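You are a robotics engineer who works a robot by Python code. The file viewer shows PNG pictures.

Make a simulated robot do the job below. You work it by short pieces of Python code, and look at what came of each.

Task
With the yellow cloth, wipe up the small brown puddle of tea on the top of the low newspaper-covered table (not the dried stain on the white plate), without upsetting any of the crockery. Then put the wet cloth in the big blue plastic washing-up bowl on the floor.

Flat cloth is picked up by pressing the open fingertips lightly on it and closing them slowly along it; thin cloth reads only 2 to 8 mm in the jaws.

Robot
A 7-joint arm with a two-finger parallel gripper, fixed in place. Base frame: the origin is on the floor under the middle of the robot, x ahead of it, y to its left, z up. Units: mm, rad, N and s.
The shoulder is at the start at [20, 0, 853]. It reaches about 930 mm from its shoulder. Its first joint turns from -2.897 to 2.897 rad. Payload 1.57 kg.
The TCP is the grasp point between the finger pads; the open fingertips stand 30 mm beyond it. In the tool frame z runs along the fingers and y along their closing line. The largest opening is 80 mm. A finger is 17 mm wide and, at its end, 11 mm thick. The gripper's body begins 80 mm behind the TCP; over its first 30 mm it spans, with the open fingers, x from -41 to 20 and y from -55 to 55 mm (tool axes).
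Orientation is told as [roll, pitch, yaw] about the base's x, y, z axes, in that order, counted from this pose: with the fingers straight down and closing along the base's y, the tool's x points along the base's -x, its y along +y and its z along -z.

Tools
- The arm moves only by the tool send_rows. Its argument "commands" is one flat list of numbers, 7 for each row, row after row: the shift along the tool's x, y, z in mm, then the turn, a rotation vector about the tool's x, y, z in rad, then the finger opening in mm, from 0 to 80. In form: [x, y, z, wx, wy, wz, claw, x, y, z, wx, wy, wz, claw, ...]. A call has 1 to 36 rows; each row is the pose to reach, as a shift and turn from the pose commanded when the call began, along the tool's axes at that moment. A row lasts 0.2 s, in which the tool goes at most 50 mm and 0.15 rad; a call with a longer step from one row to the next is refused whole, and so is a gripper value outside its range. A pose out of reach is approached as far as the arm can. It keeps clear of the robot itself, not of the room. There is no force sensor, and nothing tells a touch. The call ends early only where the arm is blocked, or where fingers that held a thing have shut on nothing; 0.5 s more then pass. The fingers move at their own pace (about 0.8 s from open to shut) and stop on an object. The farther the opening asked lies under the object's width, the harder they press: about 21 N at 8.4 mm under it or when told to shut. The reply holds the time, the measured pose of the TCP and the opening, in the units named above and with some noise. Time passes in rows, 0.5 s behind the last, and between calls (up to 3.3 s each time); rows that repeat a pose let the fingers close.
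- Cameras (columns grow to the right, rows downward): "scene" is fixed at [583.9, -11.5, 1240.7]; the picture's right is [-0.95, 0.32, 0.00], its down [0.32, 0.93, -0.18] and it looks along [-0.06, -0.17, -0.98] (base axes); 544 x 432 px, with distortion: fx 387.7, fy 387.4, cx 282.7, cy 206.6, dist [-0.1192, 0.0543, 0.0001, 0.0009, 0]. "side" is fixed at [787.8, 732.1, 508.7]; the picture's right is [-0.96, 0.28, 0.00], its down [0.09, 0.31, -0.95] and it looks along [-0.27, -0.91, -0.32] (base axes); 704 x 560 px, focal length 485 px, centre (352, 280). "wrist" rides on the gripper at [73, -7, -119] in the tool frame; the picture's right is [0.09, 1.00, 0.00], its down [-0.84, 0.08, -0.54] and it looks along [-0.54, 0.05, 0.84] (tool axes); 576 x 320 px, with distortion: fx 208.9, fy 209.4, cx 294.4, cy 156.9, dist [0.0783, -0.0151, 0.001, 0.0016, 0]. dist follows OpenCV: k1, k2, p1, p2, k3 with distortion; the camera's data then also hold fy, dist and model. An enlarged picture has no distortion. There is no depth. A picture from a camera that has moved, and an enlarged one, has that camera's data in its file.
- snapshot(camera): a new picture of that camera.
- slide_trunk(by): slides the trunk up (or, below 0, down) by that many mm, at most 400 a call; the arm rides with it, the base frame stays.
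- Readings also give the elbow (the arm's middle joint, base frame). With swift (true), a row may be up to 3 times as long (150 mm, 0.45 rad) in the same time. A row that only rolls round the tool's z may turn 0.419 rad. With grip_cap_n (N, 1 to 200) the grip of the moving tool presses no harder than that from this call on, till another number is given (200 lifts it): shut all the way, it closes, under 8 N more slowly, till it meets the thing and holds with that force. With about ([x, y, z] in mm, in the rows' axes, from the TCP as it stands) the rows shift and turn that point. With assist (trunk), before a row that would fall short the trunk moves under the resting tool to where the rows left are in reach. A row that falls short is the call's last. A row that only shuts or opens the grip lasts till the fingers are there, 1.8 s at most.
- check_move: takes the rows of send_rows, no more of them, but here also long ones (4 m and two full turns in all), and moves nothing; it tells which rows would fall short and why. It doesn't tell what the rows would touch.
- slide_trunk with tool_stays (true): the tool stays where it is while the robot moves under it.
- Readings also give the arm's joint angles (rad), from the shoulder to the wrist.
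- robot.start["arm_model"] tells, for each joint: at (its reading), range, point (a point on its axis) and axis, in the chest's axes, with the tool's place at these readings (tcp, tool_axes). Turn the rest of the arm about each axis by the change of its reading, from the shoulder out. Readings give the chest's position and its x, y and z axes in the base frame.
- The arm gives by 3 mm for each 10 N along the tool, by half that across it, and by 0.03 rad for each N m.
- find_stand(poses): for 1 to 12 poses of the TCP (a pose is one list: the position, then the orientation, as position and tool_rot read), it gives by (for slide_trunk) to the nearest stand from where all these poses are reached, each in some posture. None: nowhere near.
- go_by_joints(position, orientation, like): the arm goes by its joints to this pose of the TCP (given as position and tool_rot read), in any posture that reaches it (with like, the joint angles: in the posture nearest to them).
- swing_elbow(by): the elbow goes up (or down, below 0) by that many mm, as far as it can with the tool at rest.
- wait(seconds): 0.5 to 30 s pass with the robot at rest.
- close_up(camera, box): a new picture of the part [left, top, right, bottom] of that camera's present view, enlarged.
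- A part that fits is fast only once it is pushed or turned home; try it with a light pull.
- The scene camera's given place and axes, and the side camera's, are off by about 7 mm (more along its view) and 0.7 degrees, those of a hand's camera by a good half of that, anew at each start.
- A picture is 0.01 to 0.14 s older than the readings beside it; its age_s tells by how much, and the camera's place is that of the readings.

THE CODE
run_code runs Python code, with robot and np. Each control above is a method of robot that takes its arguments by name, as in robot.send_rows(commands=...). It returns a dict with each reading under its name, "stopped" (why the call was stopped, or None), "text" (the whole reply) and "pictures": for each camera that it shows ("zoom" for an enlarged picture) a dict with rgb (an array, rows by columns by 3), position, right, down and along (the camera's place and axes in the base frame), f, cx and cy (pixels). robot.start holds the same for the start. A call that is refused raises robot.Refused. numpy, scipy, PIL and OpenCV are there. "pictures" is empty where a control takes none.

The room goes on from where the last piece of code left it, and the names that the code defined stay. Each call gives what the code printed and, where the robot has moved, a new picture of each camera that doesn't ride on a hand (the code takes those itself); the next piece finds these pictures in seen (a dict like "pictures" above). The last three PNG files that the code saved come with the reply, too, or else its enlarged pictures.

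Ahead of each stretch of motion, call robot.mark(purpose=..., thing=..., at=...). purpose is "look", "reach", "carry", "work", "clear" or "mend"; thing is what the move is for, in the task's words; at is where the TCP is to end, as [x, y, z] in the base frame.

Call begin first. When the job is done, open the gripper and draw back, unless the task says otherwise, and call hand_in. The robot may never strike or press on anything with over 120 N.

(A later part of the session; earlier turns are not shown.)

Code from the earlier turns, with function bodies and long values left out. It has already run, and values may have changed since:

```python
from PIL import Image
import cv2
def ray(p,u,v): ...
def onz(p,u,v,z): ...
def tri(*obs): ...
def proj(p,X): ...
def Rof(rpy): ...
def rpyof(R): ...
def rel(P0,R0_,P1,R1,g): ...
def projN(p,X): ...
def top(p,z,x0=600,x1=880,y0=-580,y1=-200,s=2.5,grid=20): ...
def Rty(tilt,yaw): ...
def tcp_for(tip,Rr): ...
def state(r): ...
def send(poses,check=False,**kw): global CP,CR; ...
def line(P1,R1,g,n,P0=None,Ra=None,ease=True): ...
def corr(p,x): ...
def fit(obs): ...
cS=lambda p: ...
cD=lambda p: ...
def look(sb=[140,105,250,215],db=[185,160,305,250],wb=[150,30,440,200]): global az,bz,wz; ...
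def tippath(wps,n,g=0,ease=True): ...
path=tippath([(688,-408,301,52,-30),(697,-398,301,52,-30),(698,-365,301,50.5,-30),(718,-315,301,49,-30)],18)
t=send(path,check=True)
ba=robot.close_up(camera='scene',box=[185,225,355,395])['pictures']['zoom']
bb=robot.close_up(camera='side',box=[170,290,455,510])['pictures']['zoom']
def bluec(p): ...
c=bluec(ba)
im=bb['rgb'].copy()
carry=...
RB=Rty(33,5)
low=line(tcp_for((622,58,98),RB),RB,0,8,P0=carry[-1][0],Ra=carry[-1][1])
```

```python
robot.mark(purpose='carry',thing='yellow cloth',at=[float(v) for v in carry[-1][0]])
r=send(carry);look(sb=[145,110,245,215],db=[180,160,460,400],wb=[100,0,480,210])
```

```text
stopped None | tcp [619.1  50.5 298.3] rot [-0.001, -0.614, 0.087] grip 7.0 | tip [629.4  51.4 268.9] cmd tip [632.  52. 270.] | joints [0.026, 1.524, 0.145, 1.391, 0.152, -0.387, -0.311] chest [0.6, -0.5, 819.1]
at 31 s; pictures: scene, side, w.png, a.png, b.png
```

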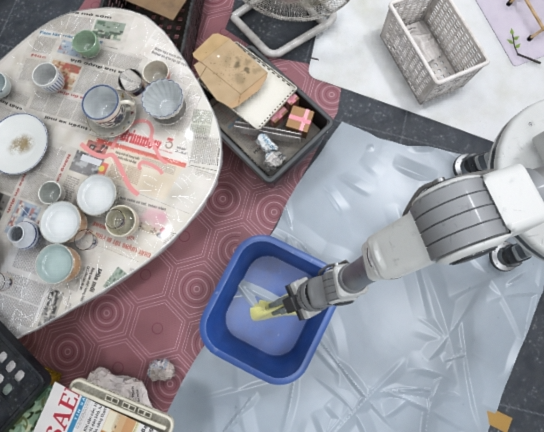

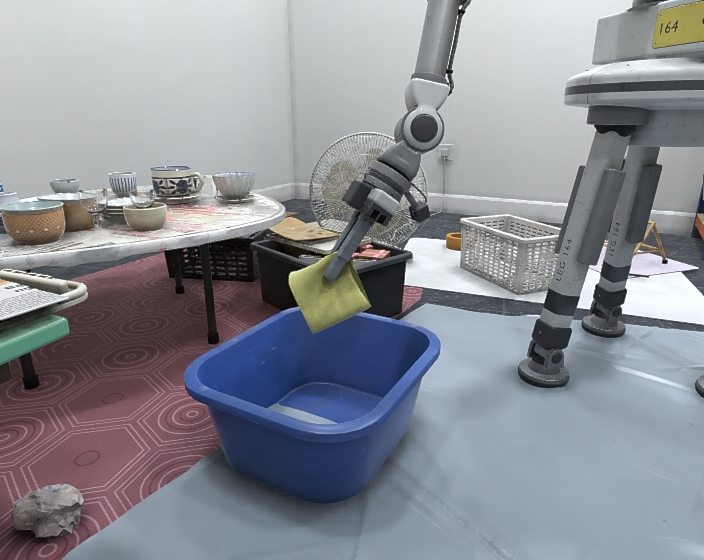

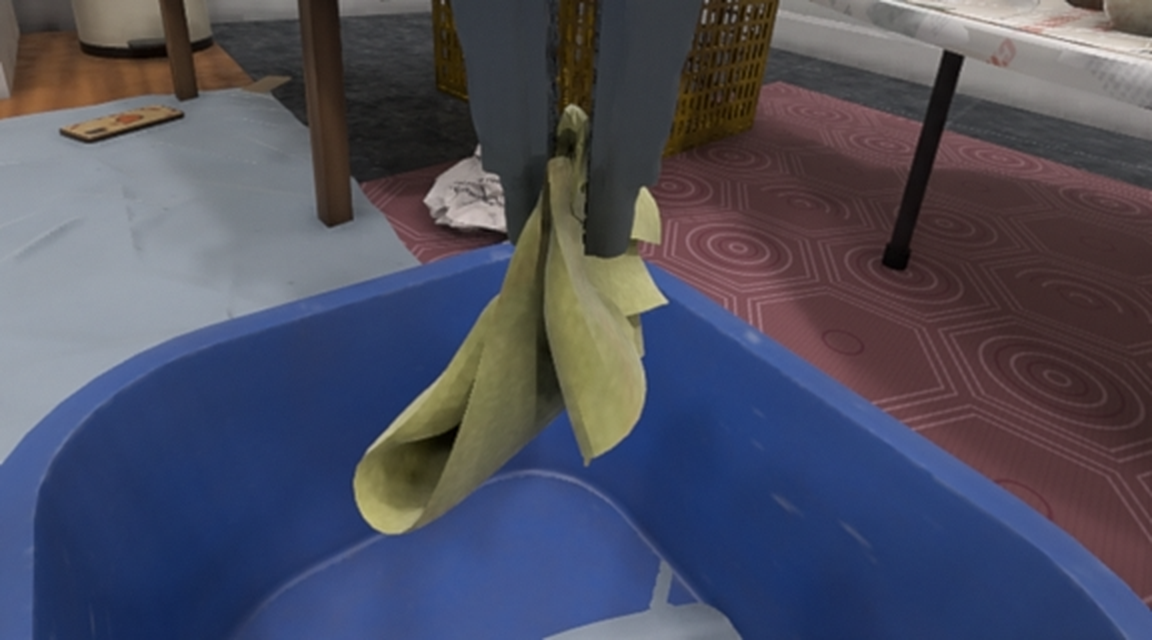

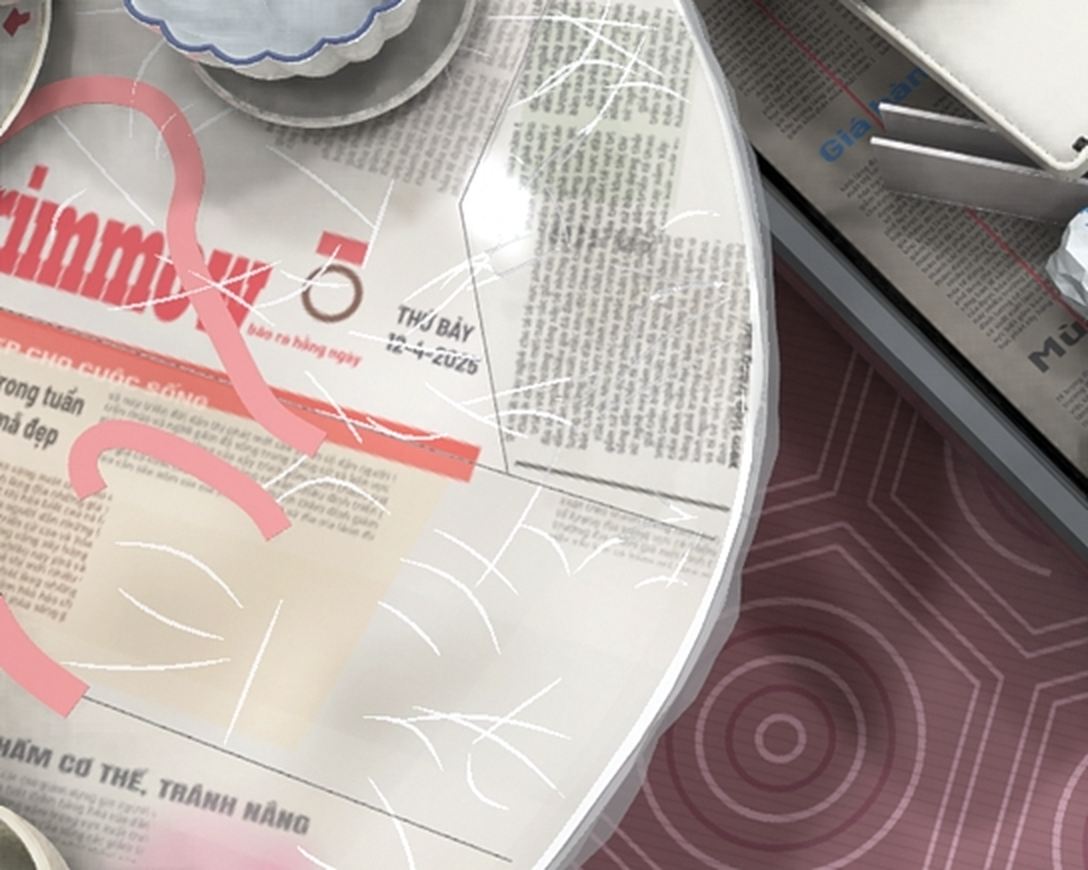

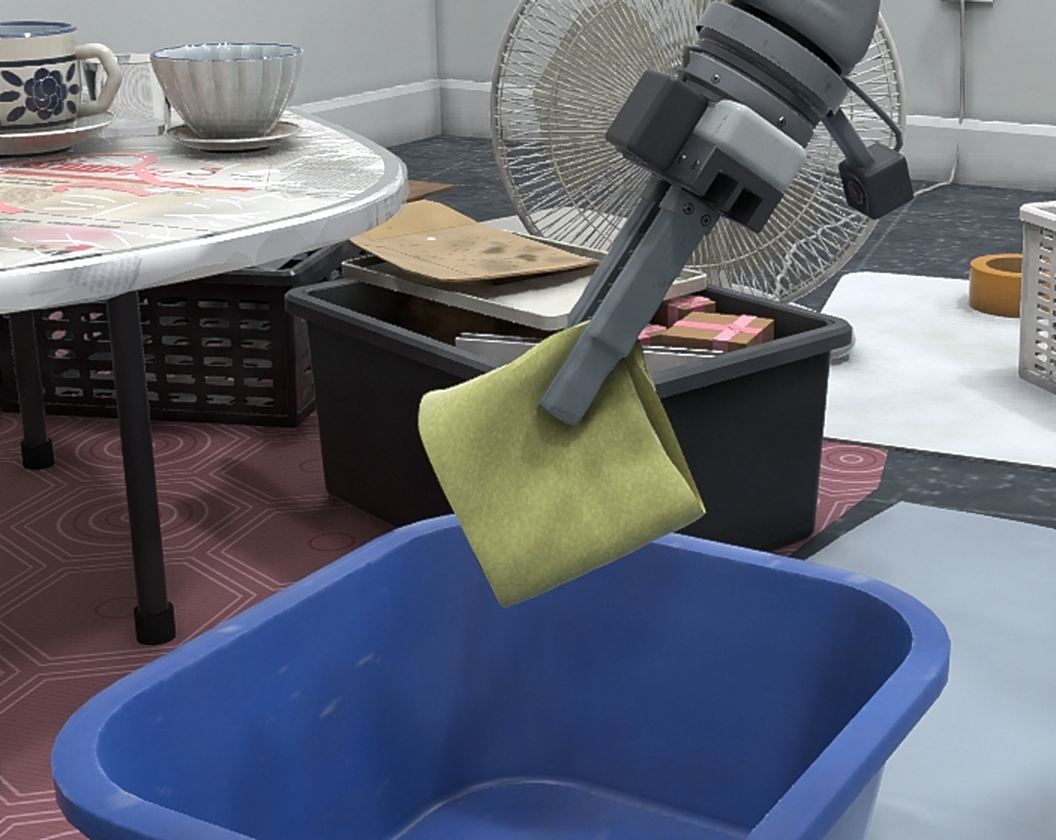

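```python
for i,b in enumerate(([0,0,220,176],[0,160,220,336])):
    Image.fromarray(robot.close_up(camera='scene',box=b)['pictures']['zoom']['rgb']).resize((1088,870),Image.LANCZOS).save(f't{i}.png')
for tip,tl in [((622,56,98),33),((622,56,106),33),((622,56,112),33),((622,56,100),28),((625,56,106),30),((615,56,96),26)]:
    RB=Rty(tl,5);low=line(tcp_for(tip,RB),RB,0,8)
    print(tip,tl,send(low,check=True)[:110],np.linalg.norm(low[-1][0]-225*RB[:,2]-[21,0,820.3]).round(),low[-1][0]+RB@[80,-7,-130])
```

```text
(622, 56, 98) 33 would fall short: row 7, 8 (row 7: joint 2 at its end (1 is at the shoulder); short by 4.0 mm and 0.0 rad; no  690.0 [476.1  36.2 193.2]
(622, 56, 106) 33 every row is in reach 684.0 [476.1  36.2 201.2]
(622, 56, 112) 33 every row is in reach 680.0 [476.1  36.2 207.2]
(622, 56, 100) 28 would fall short: row 8 (row 8: joint 2 at its end (1 is at the shoulder); short by 9.0 mm and 0.0 rad; no cle 695.0 [484.9  37.  207.7]
(625, 56, 106) 30 would fall short: row 8 (row 8: joint 2 at its end (1 is at the shoulder); short by 3.0 mm and 0.0 rad; no cle 690.0 [484.2  36.7 208.8]
(615, 56, 96) 26 would fall short: row 7, 8 (row 7: joint 2 at its end (1 is at the shoulder); short by 4.0 mm and 0.0 rad; no  696.0 [481.7  37.3 208.5]
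at 31 s; pictures: scene, side, t0.png, t1.png
```

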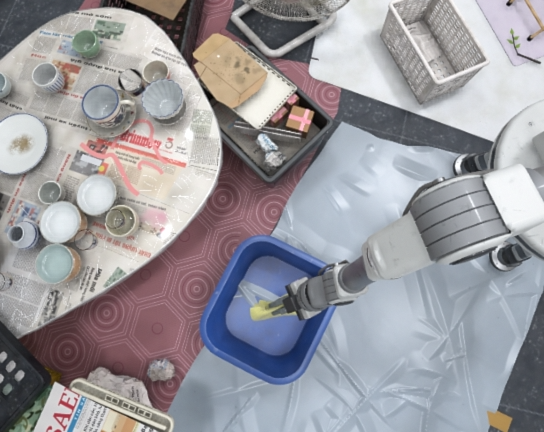

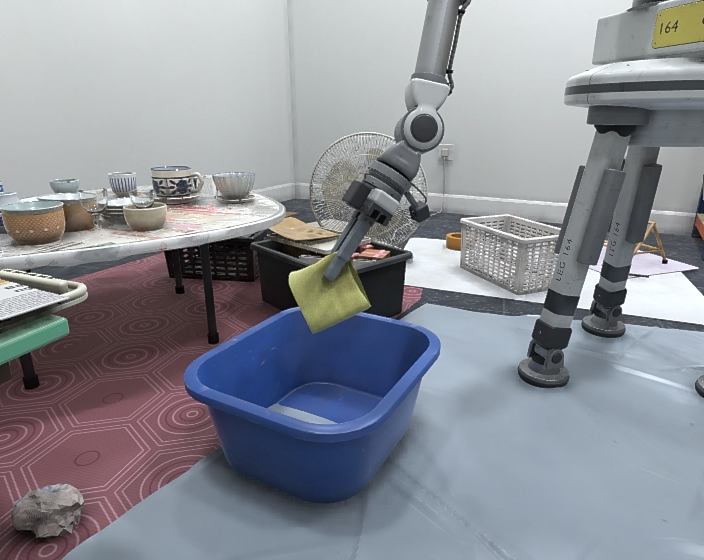

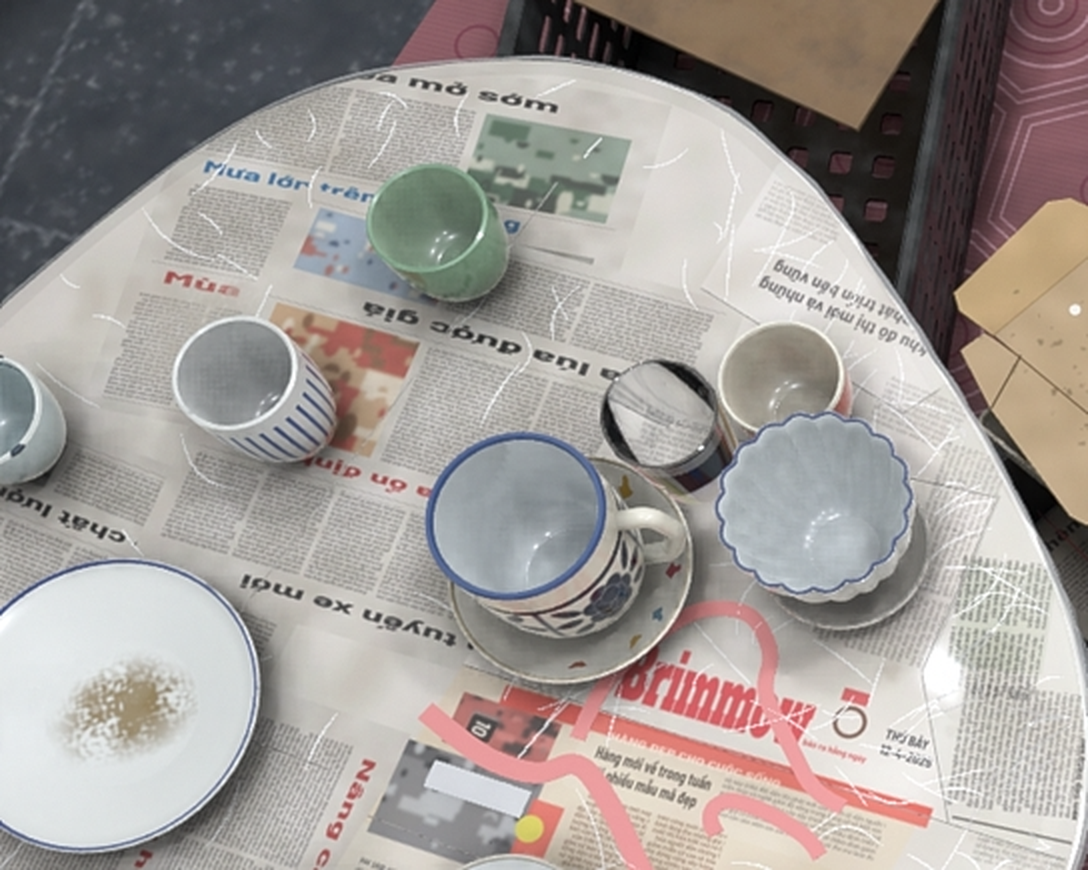

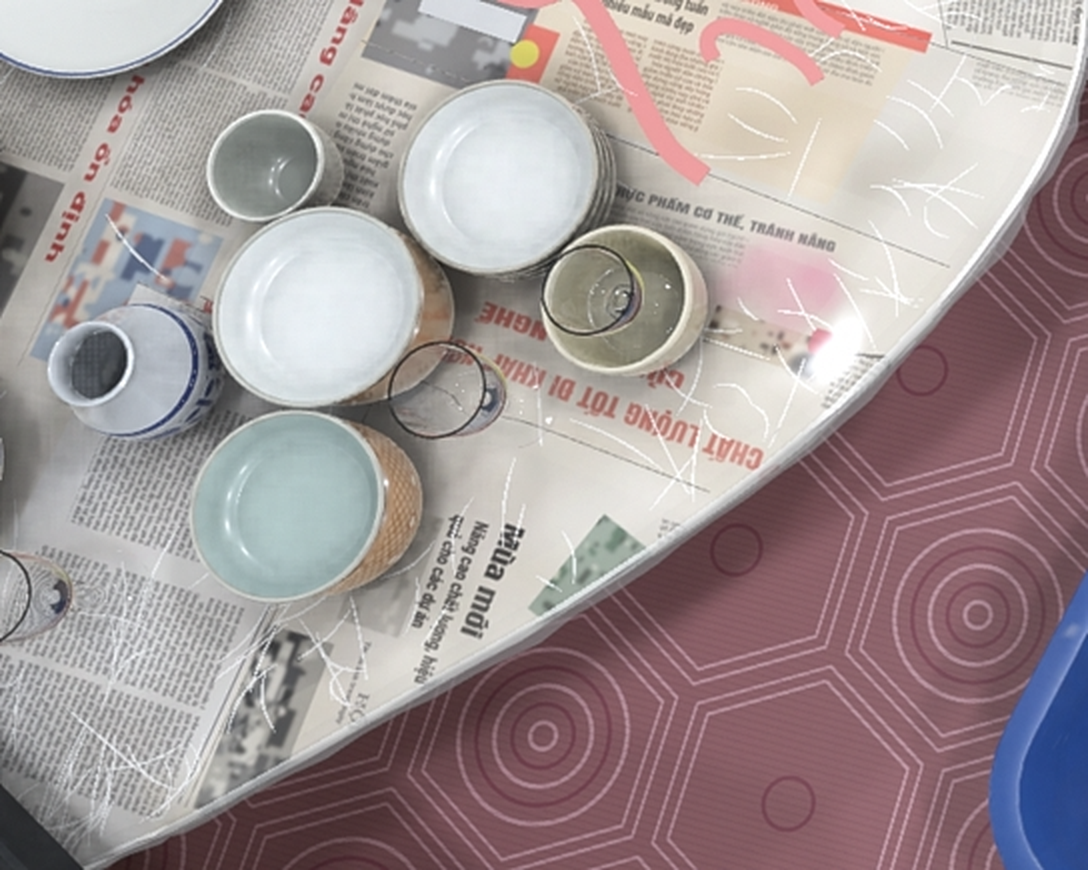

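```python
RB=Rty(33,5);L=tcp_for((620,55,106),RB)
robot.mark(purpose='carry',thing='yellow cloth',at=[float(v) for v in L])
r=send(line(L,RB,0,8))
if not r['stopped']:
    U=tcp_for((570,50,340),RB)
    robot.mark(purpose='clear',thing='yellow cloth',at=[float(v) for v in U])
    r=send([(L,RB,80)]+line(U,RB,80,9))
look(sb=[185,225,355,395],db=[170,200,470,510],wb=[100,0,480,210])
```

```text
stopped None | tcp [610.   54.9 133.9] rot [-0.005, -0.579, 0.088] grip 7.0 | tip [619.3  55.6 104.1] cmd tip [620.  55. 106.] | joints [-0.042, 2.061, 0.113, 0.672, 0.202, -0.175, -0.337] chest [0.4, 1.0, 821.2]
stopped None | tcp [559.9  50.2 367.8] rot [-0.001, -0.571, 0.086] grip 79.5 | tip [568.9  50.9 338. ] cmd tip [570.  50. 340.] | joints [0.019, 1.281, 0.127, 1.775, 0.141, -0.49, -0.25] chest [0.4, 1.0, 821.1]
at 36 s; pictures: scene, side, w.png, a.png, b.png
```

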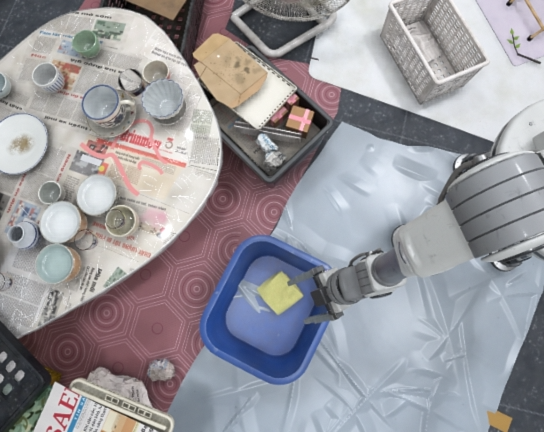

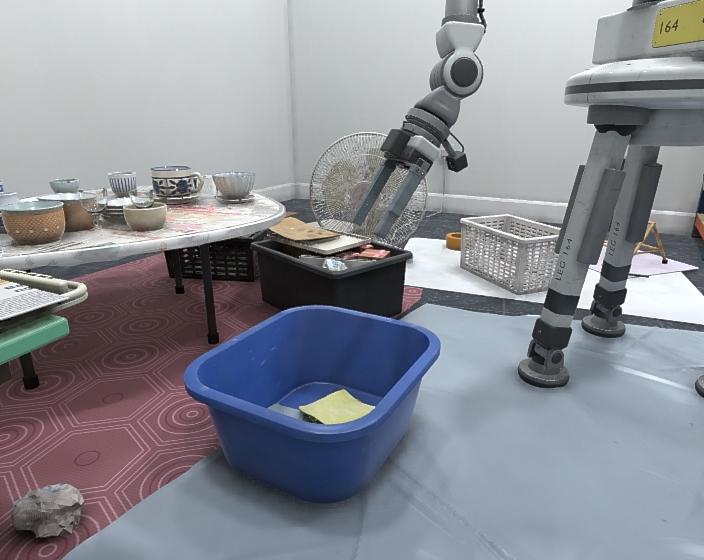

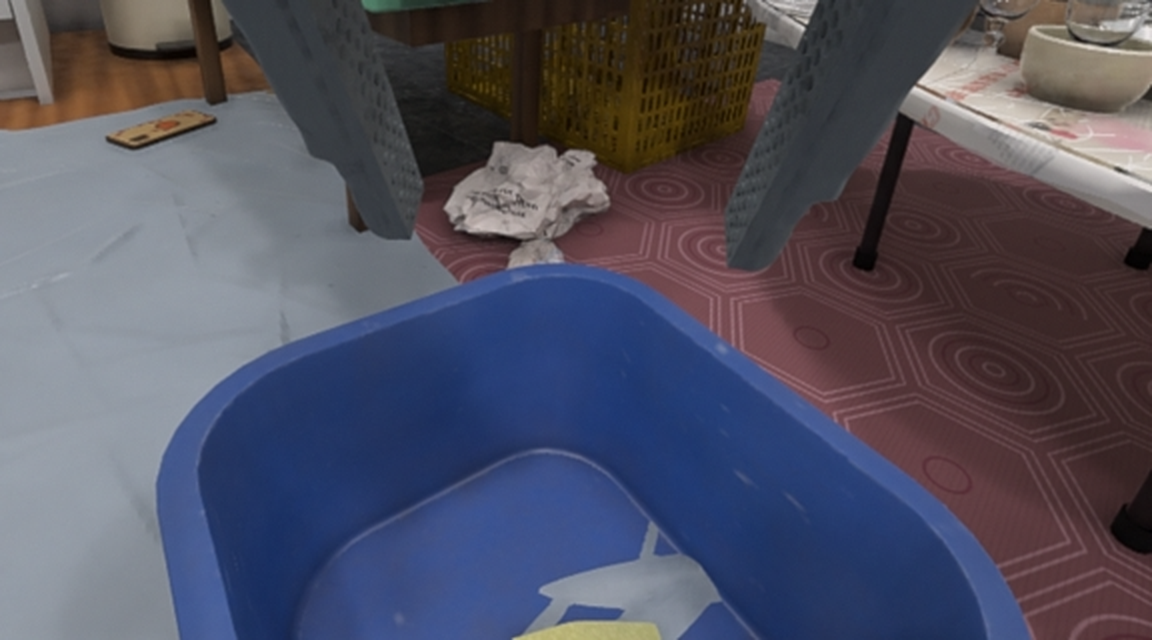

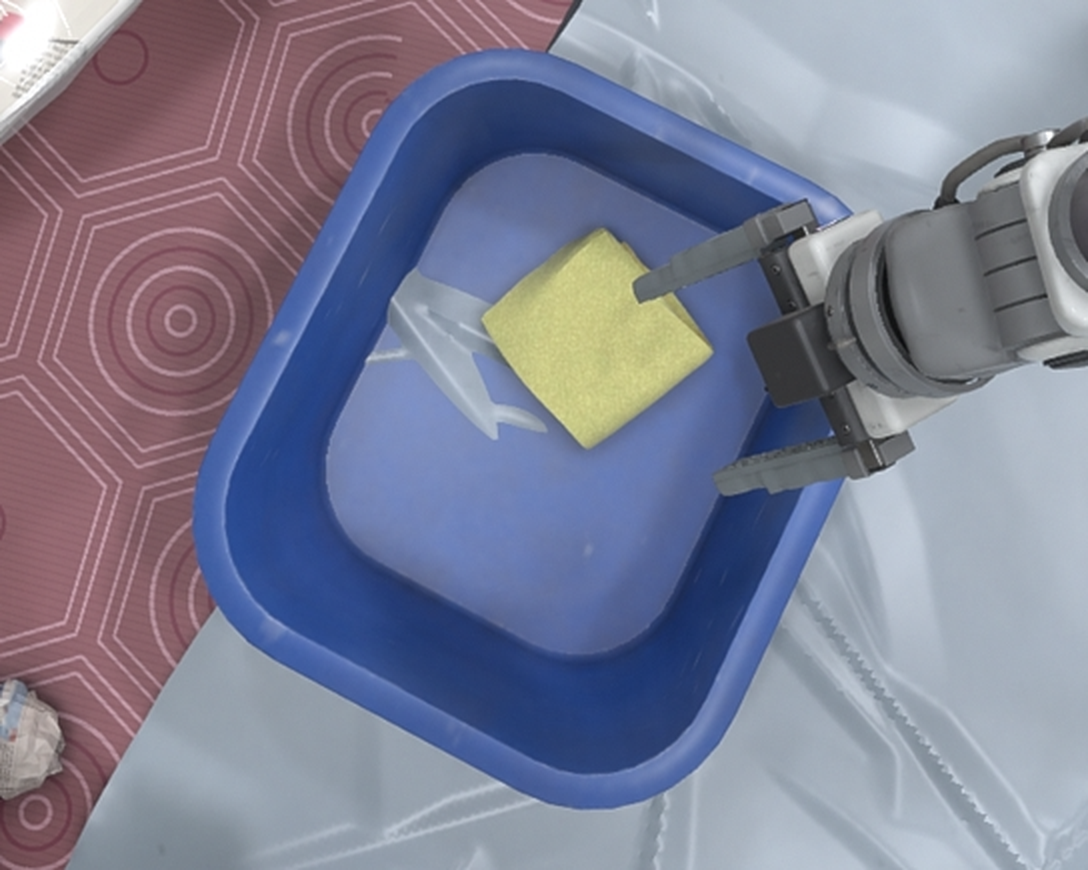

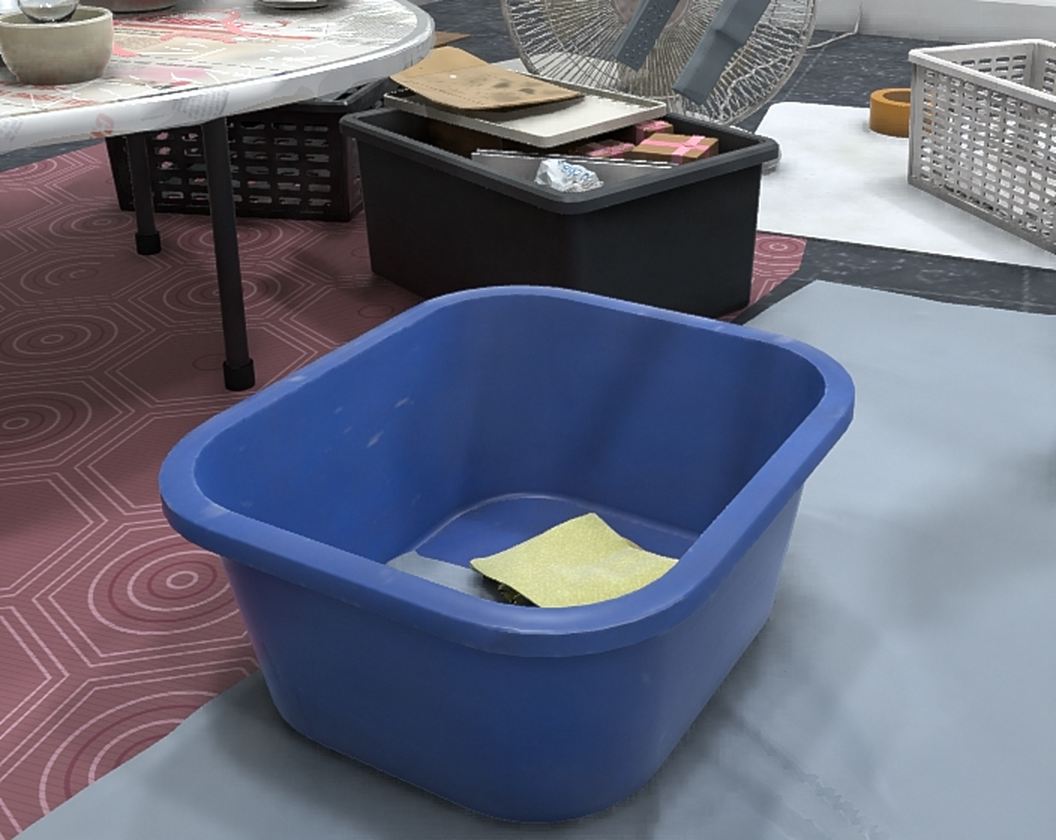

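Request:
hand_in()

```text
Handed in.
```

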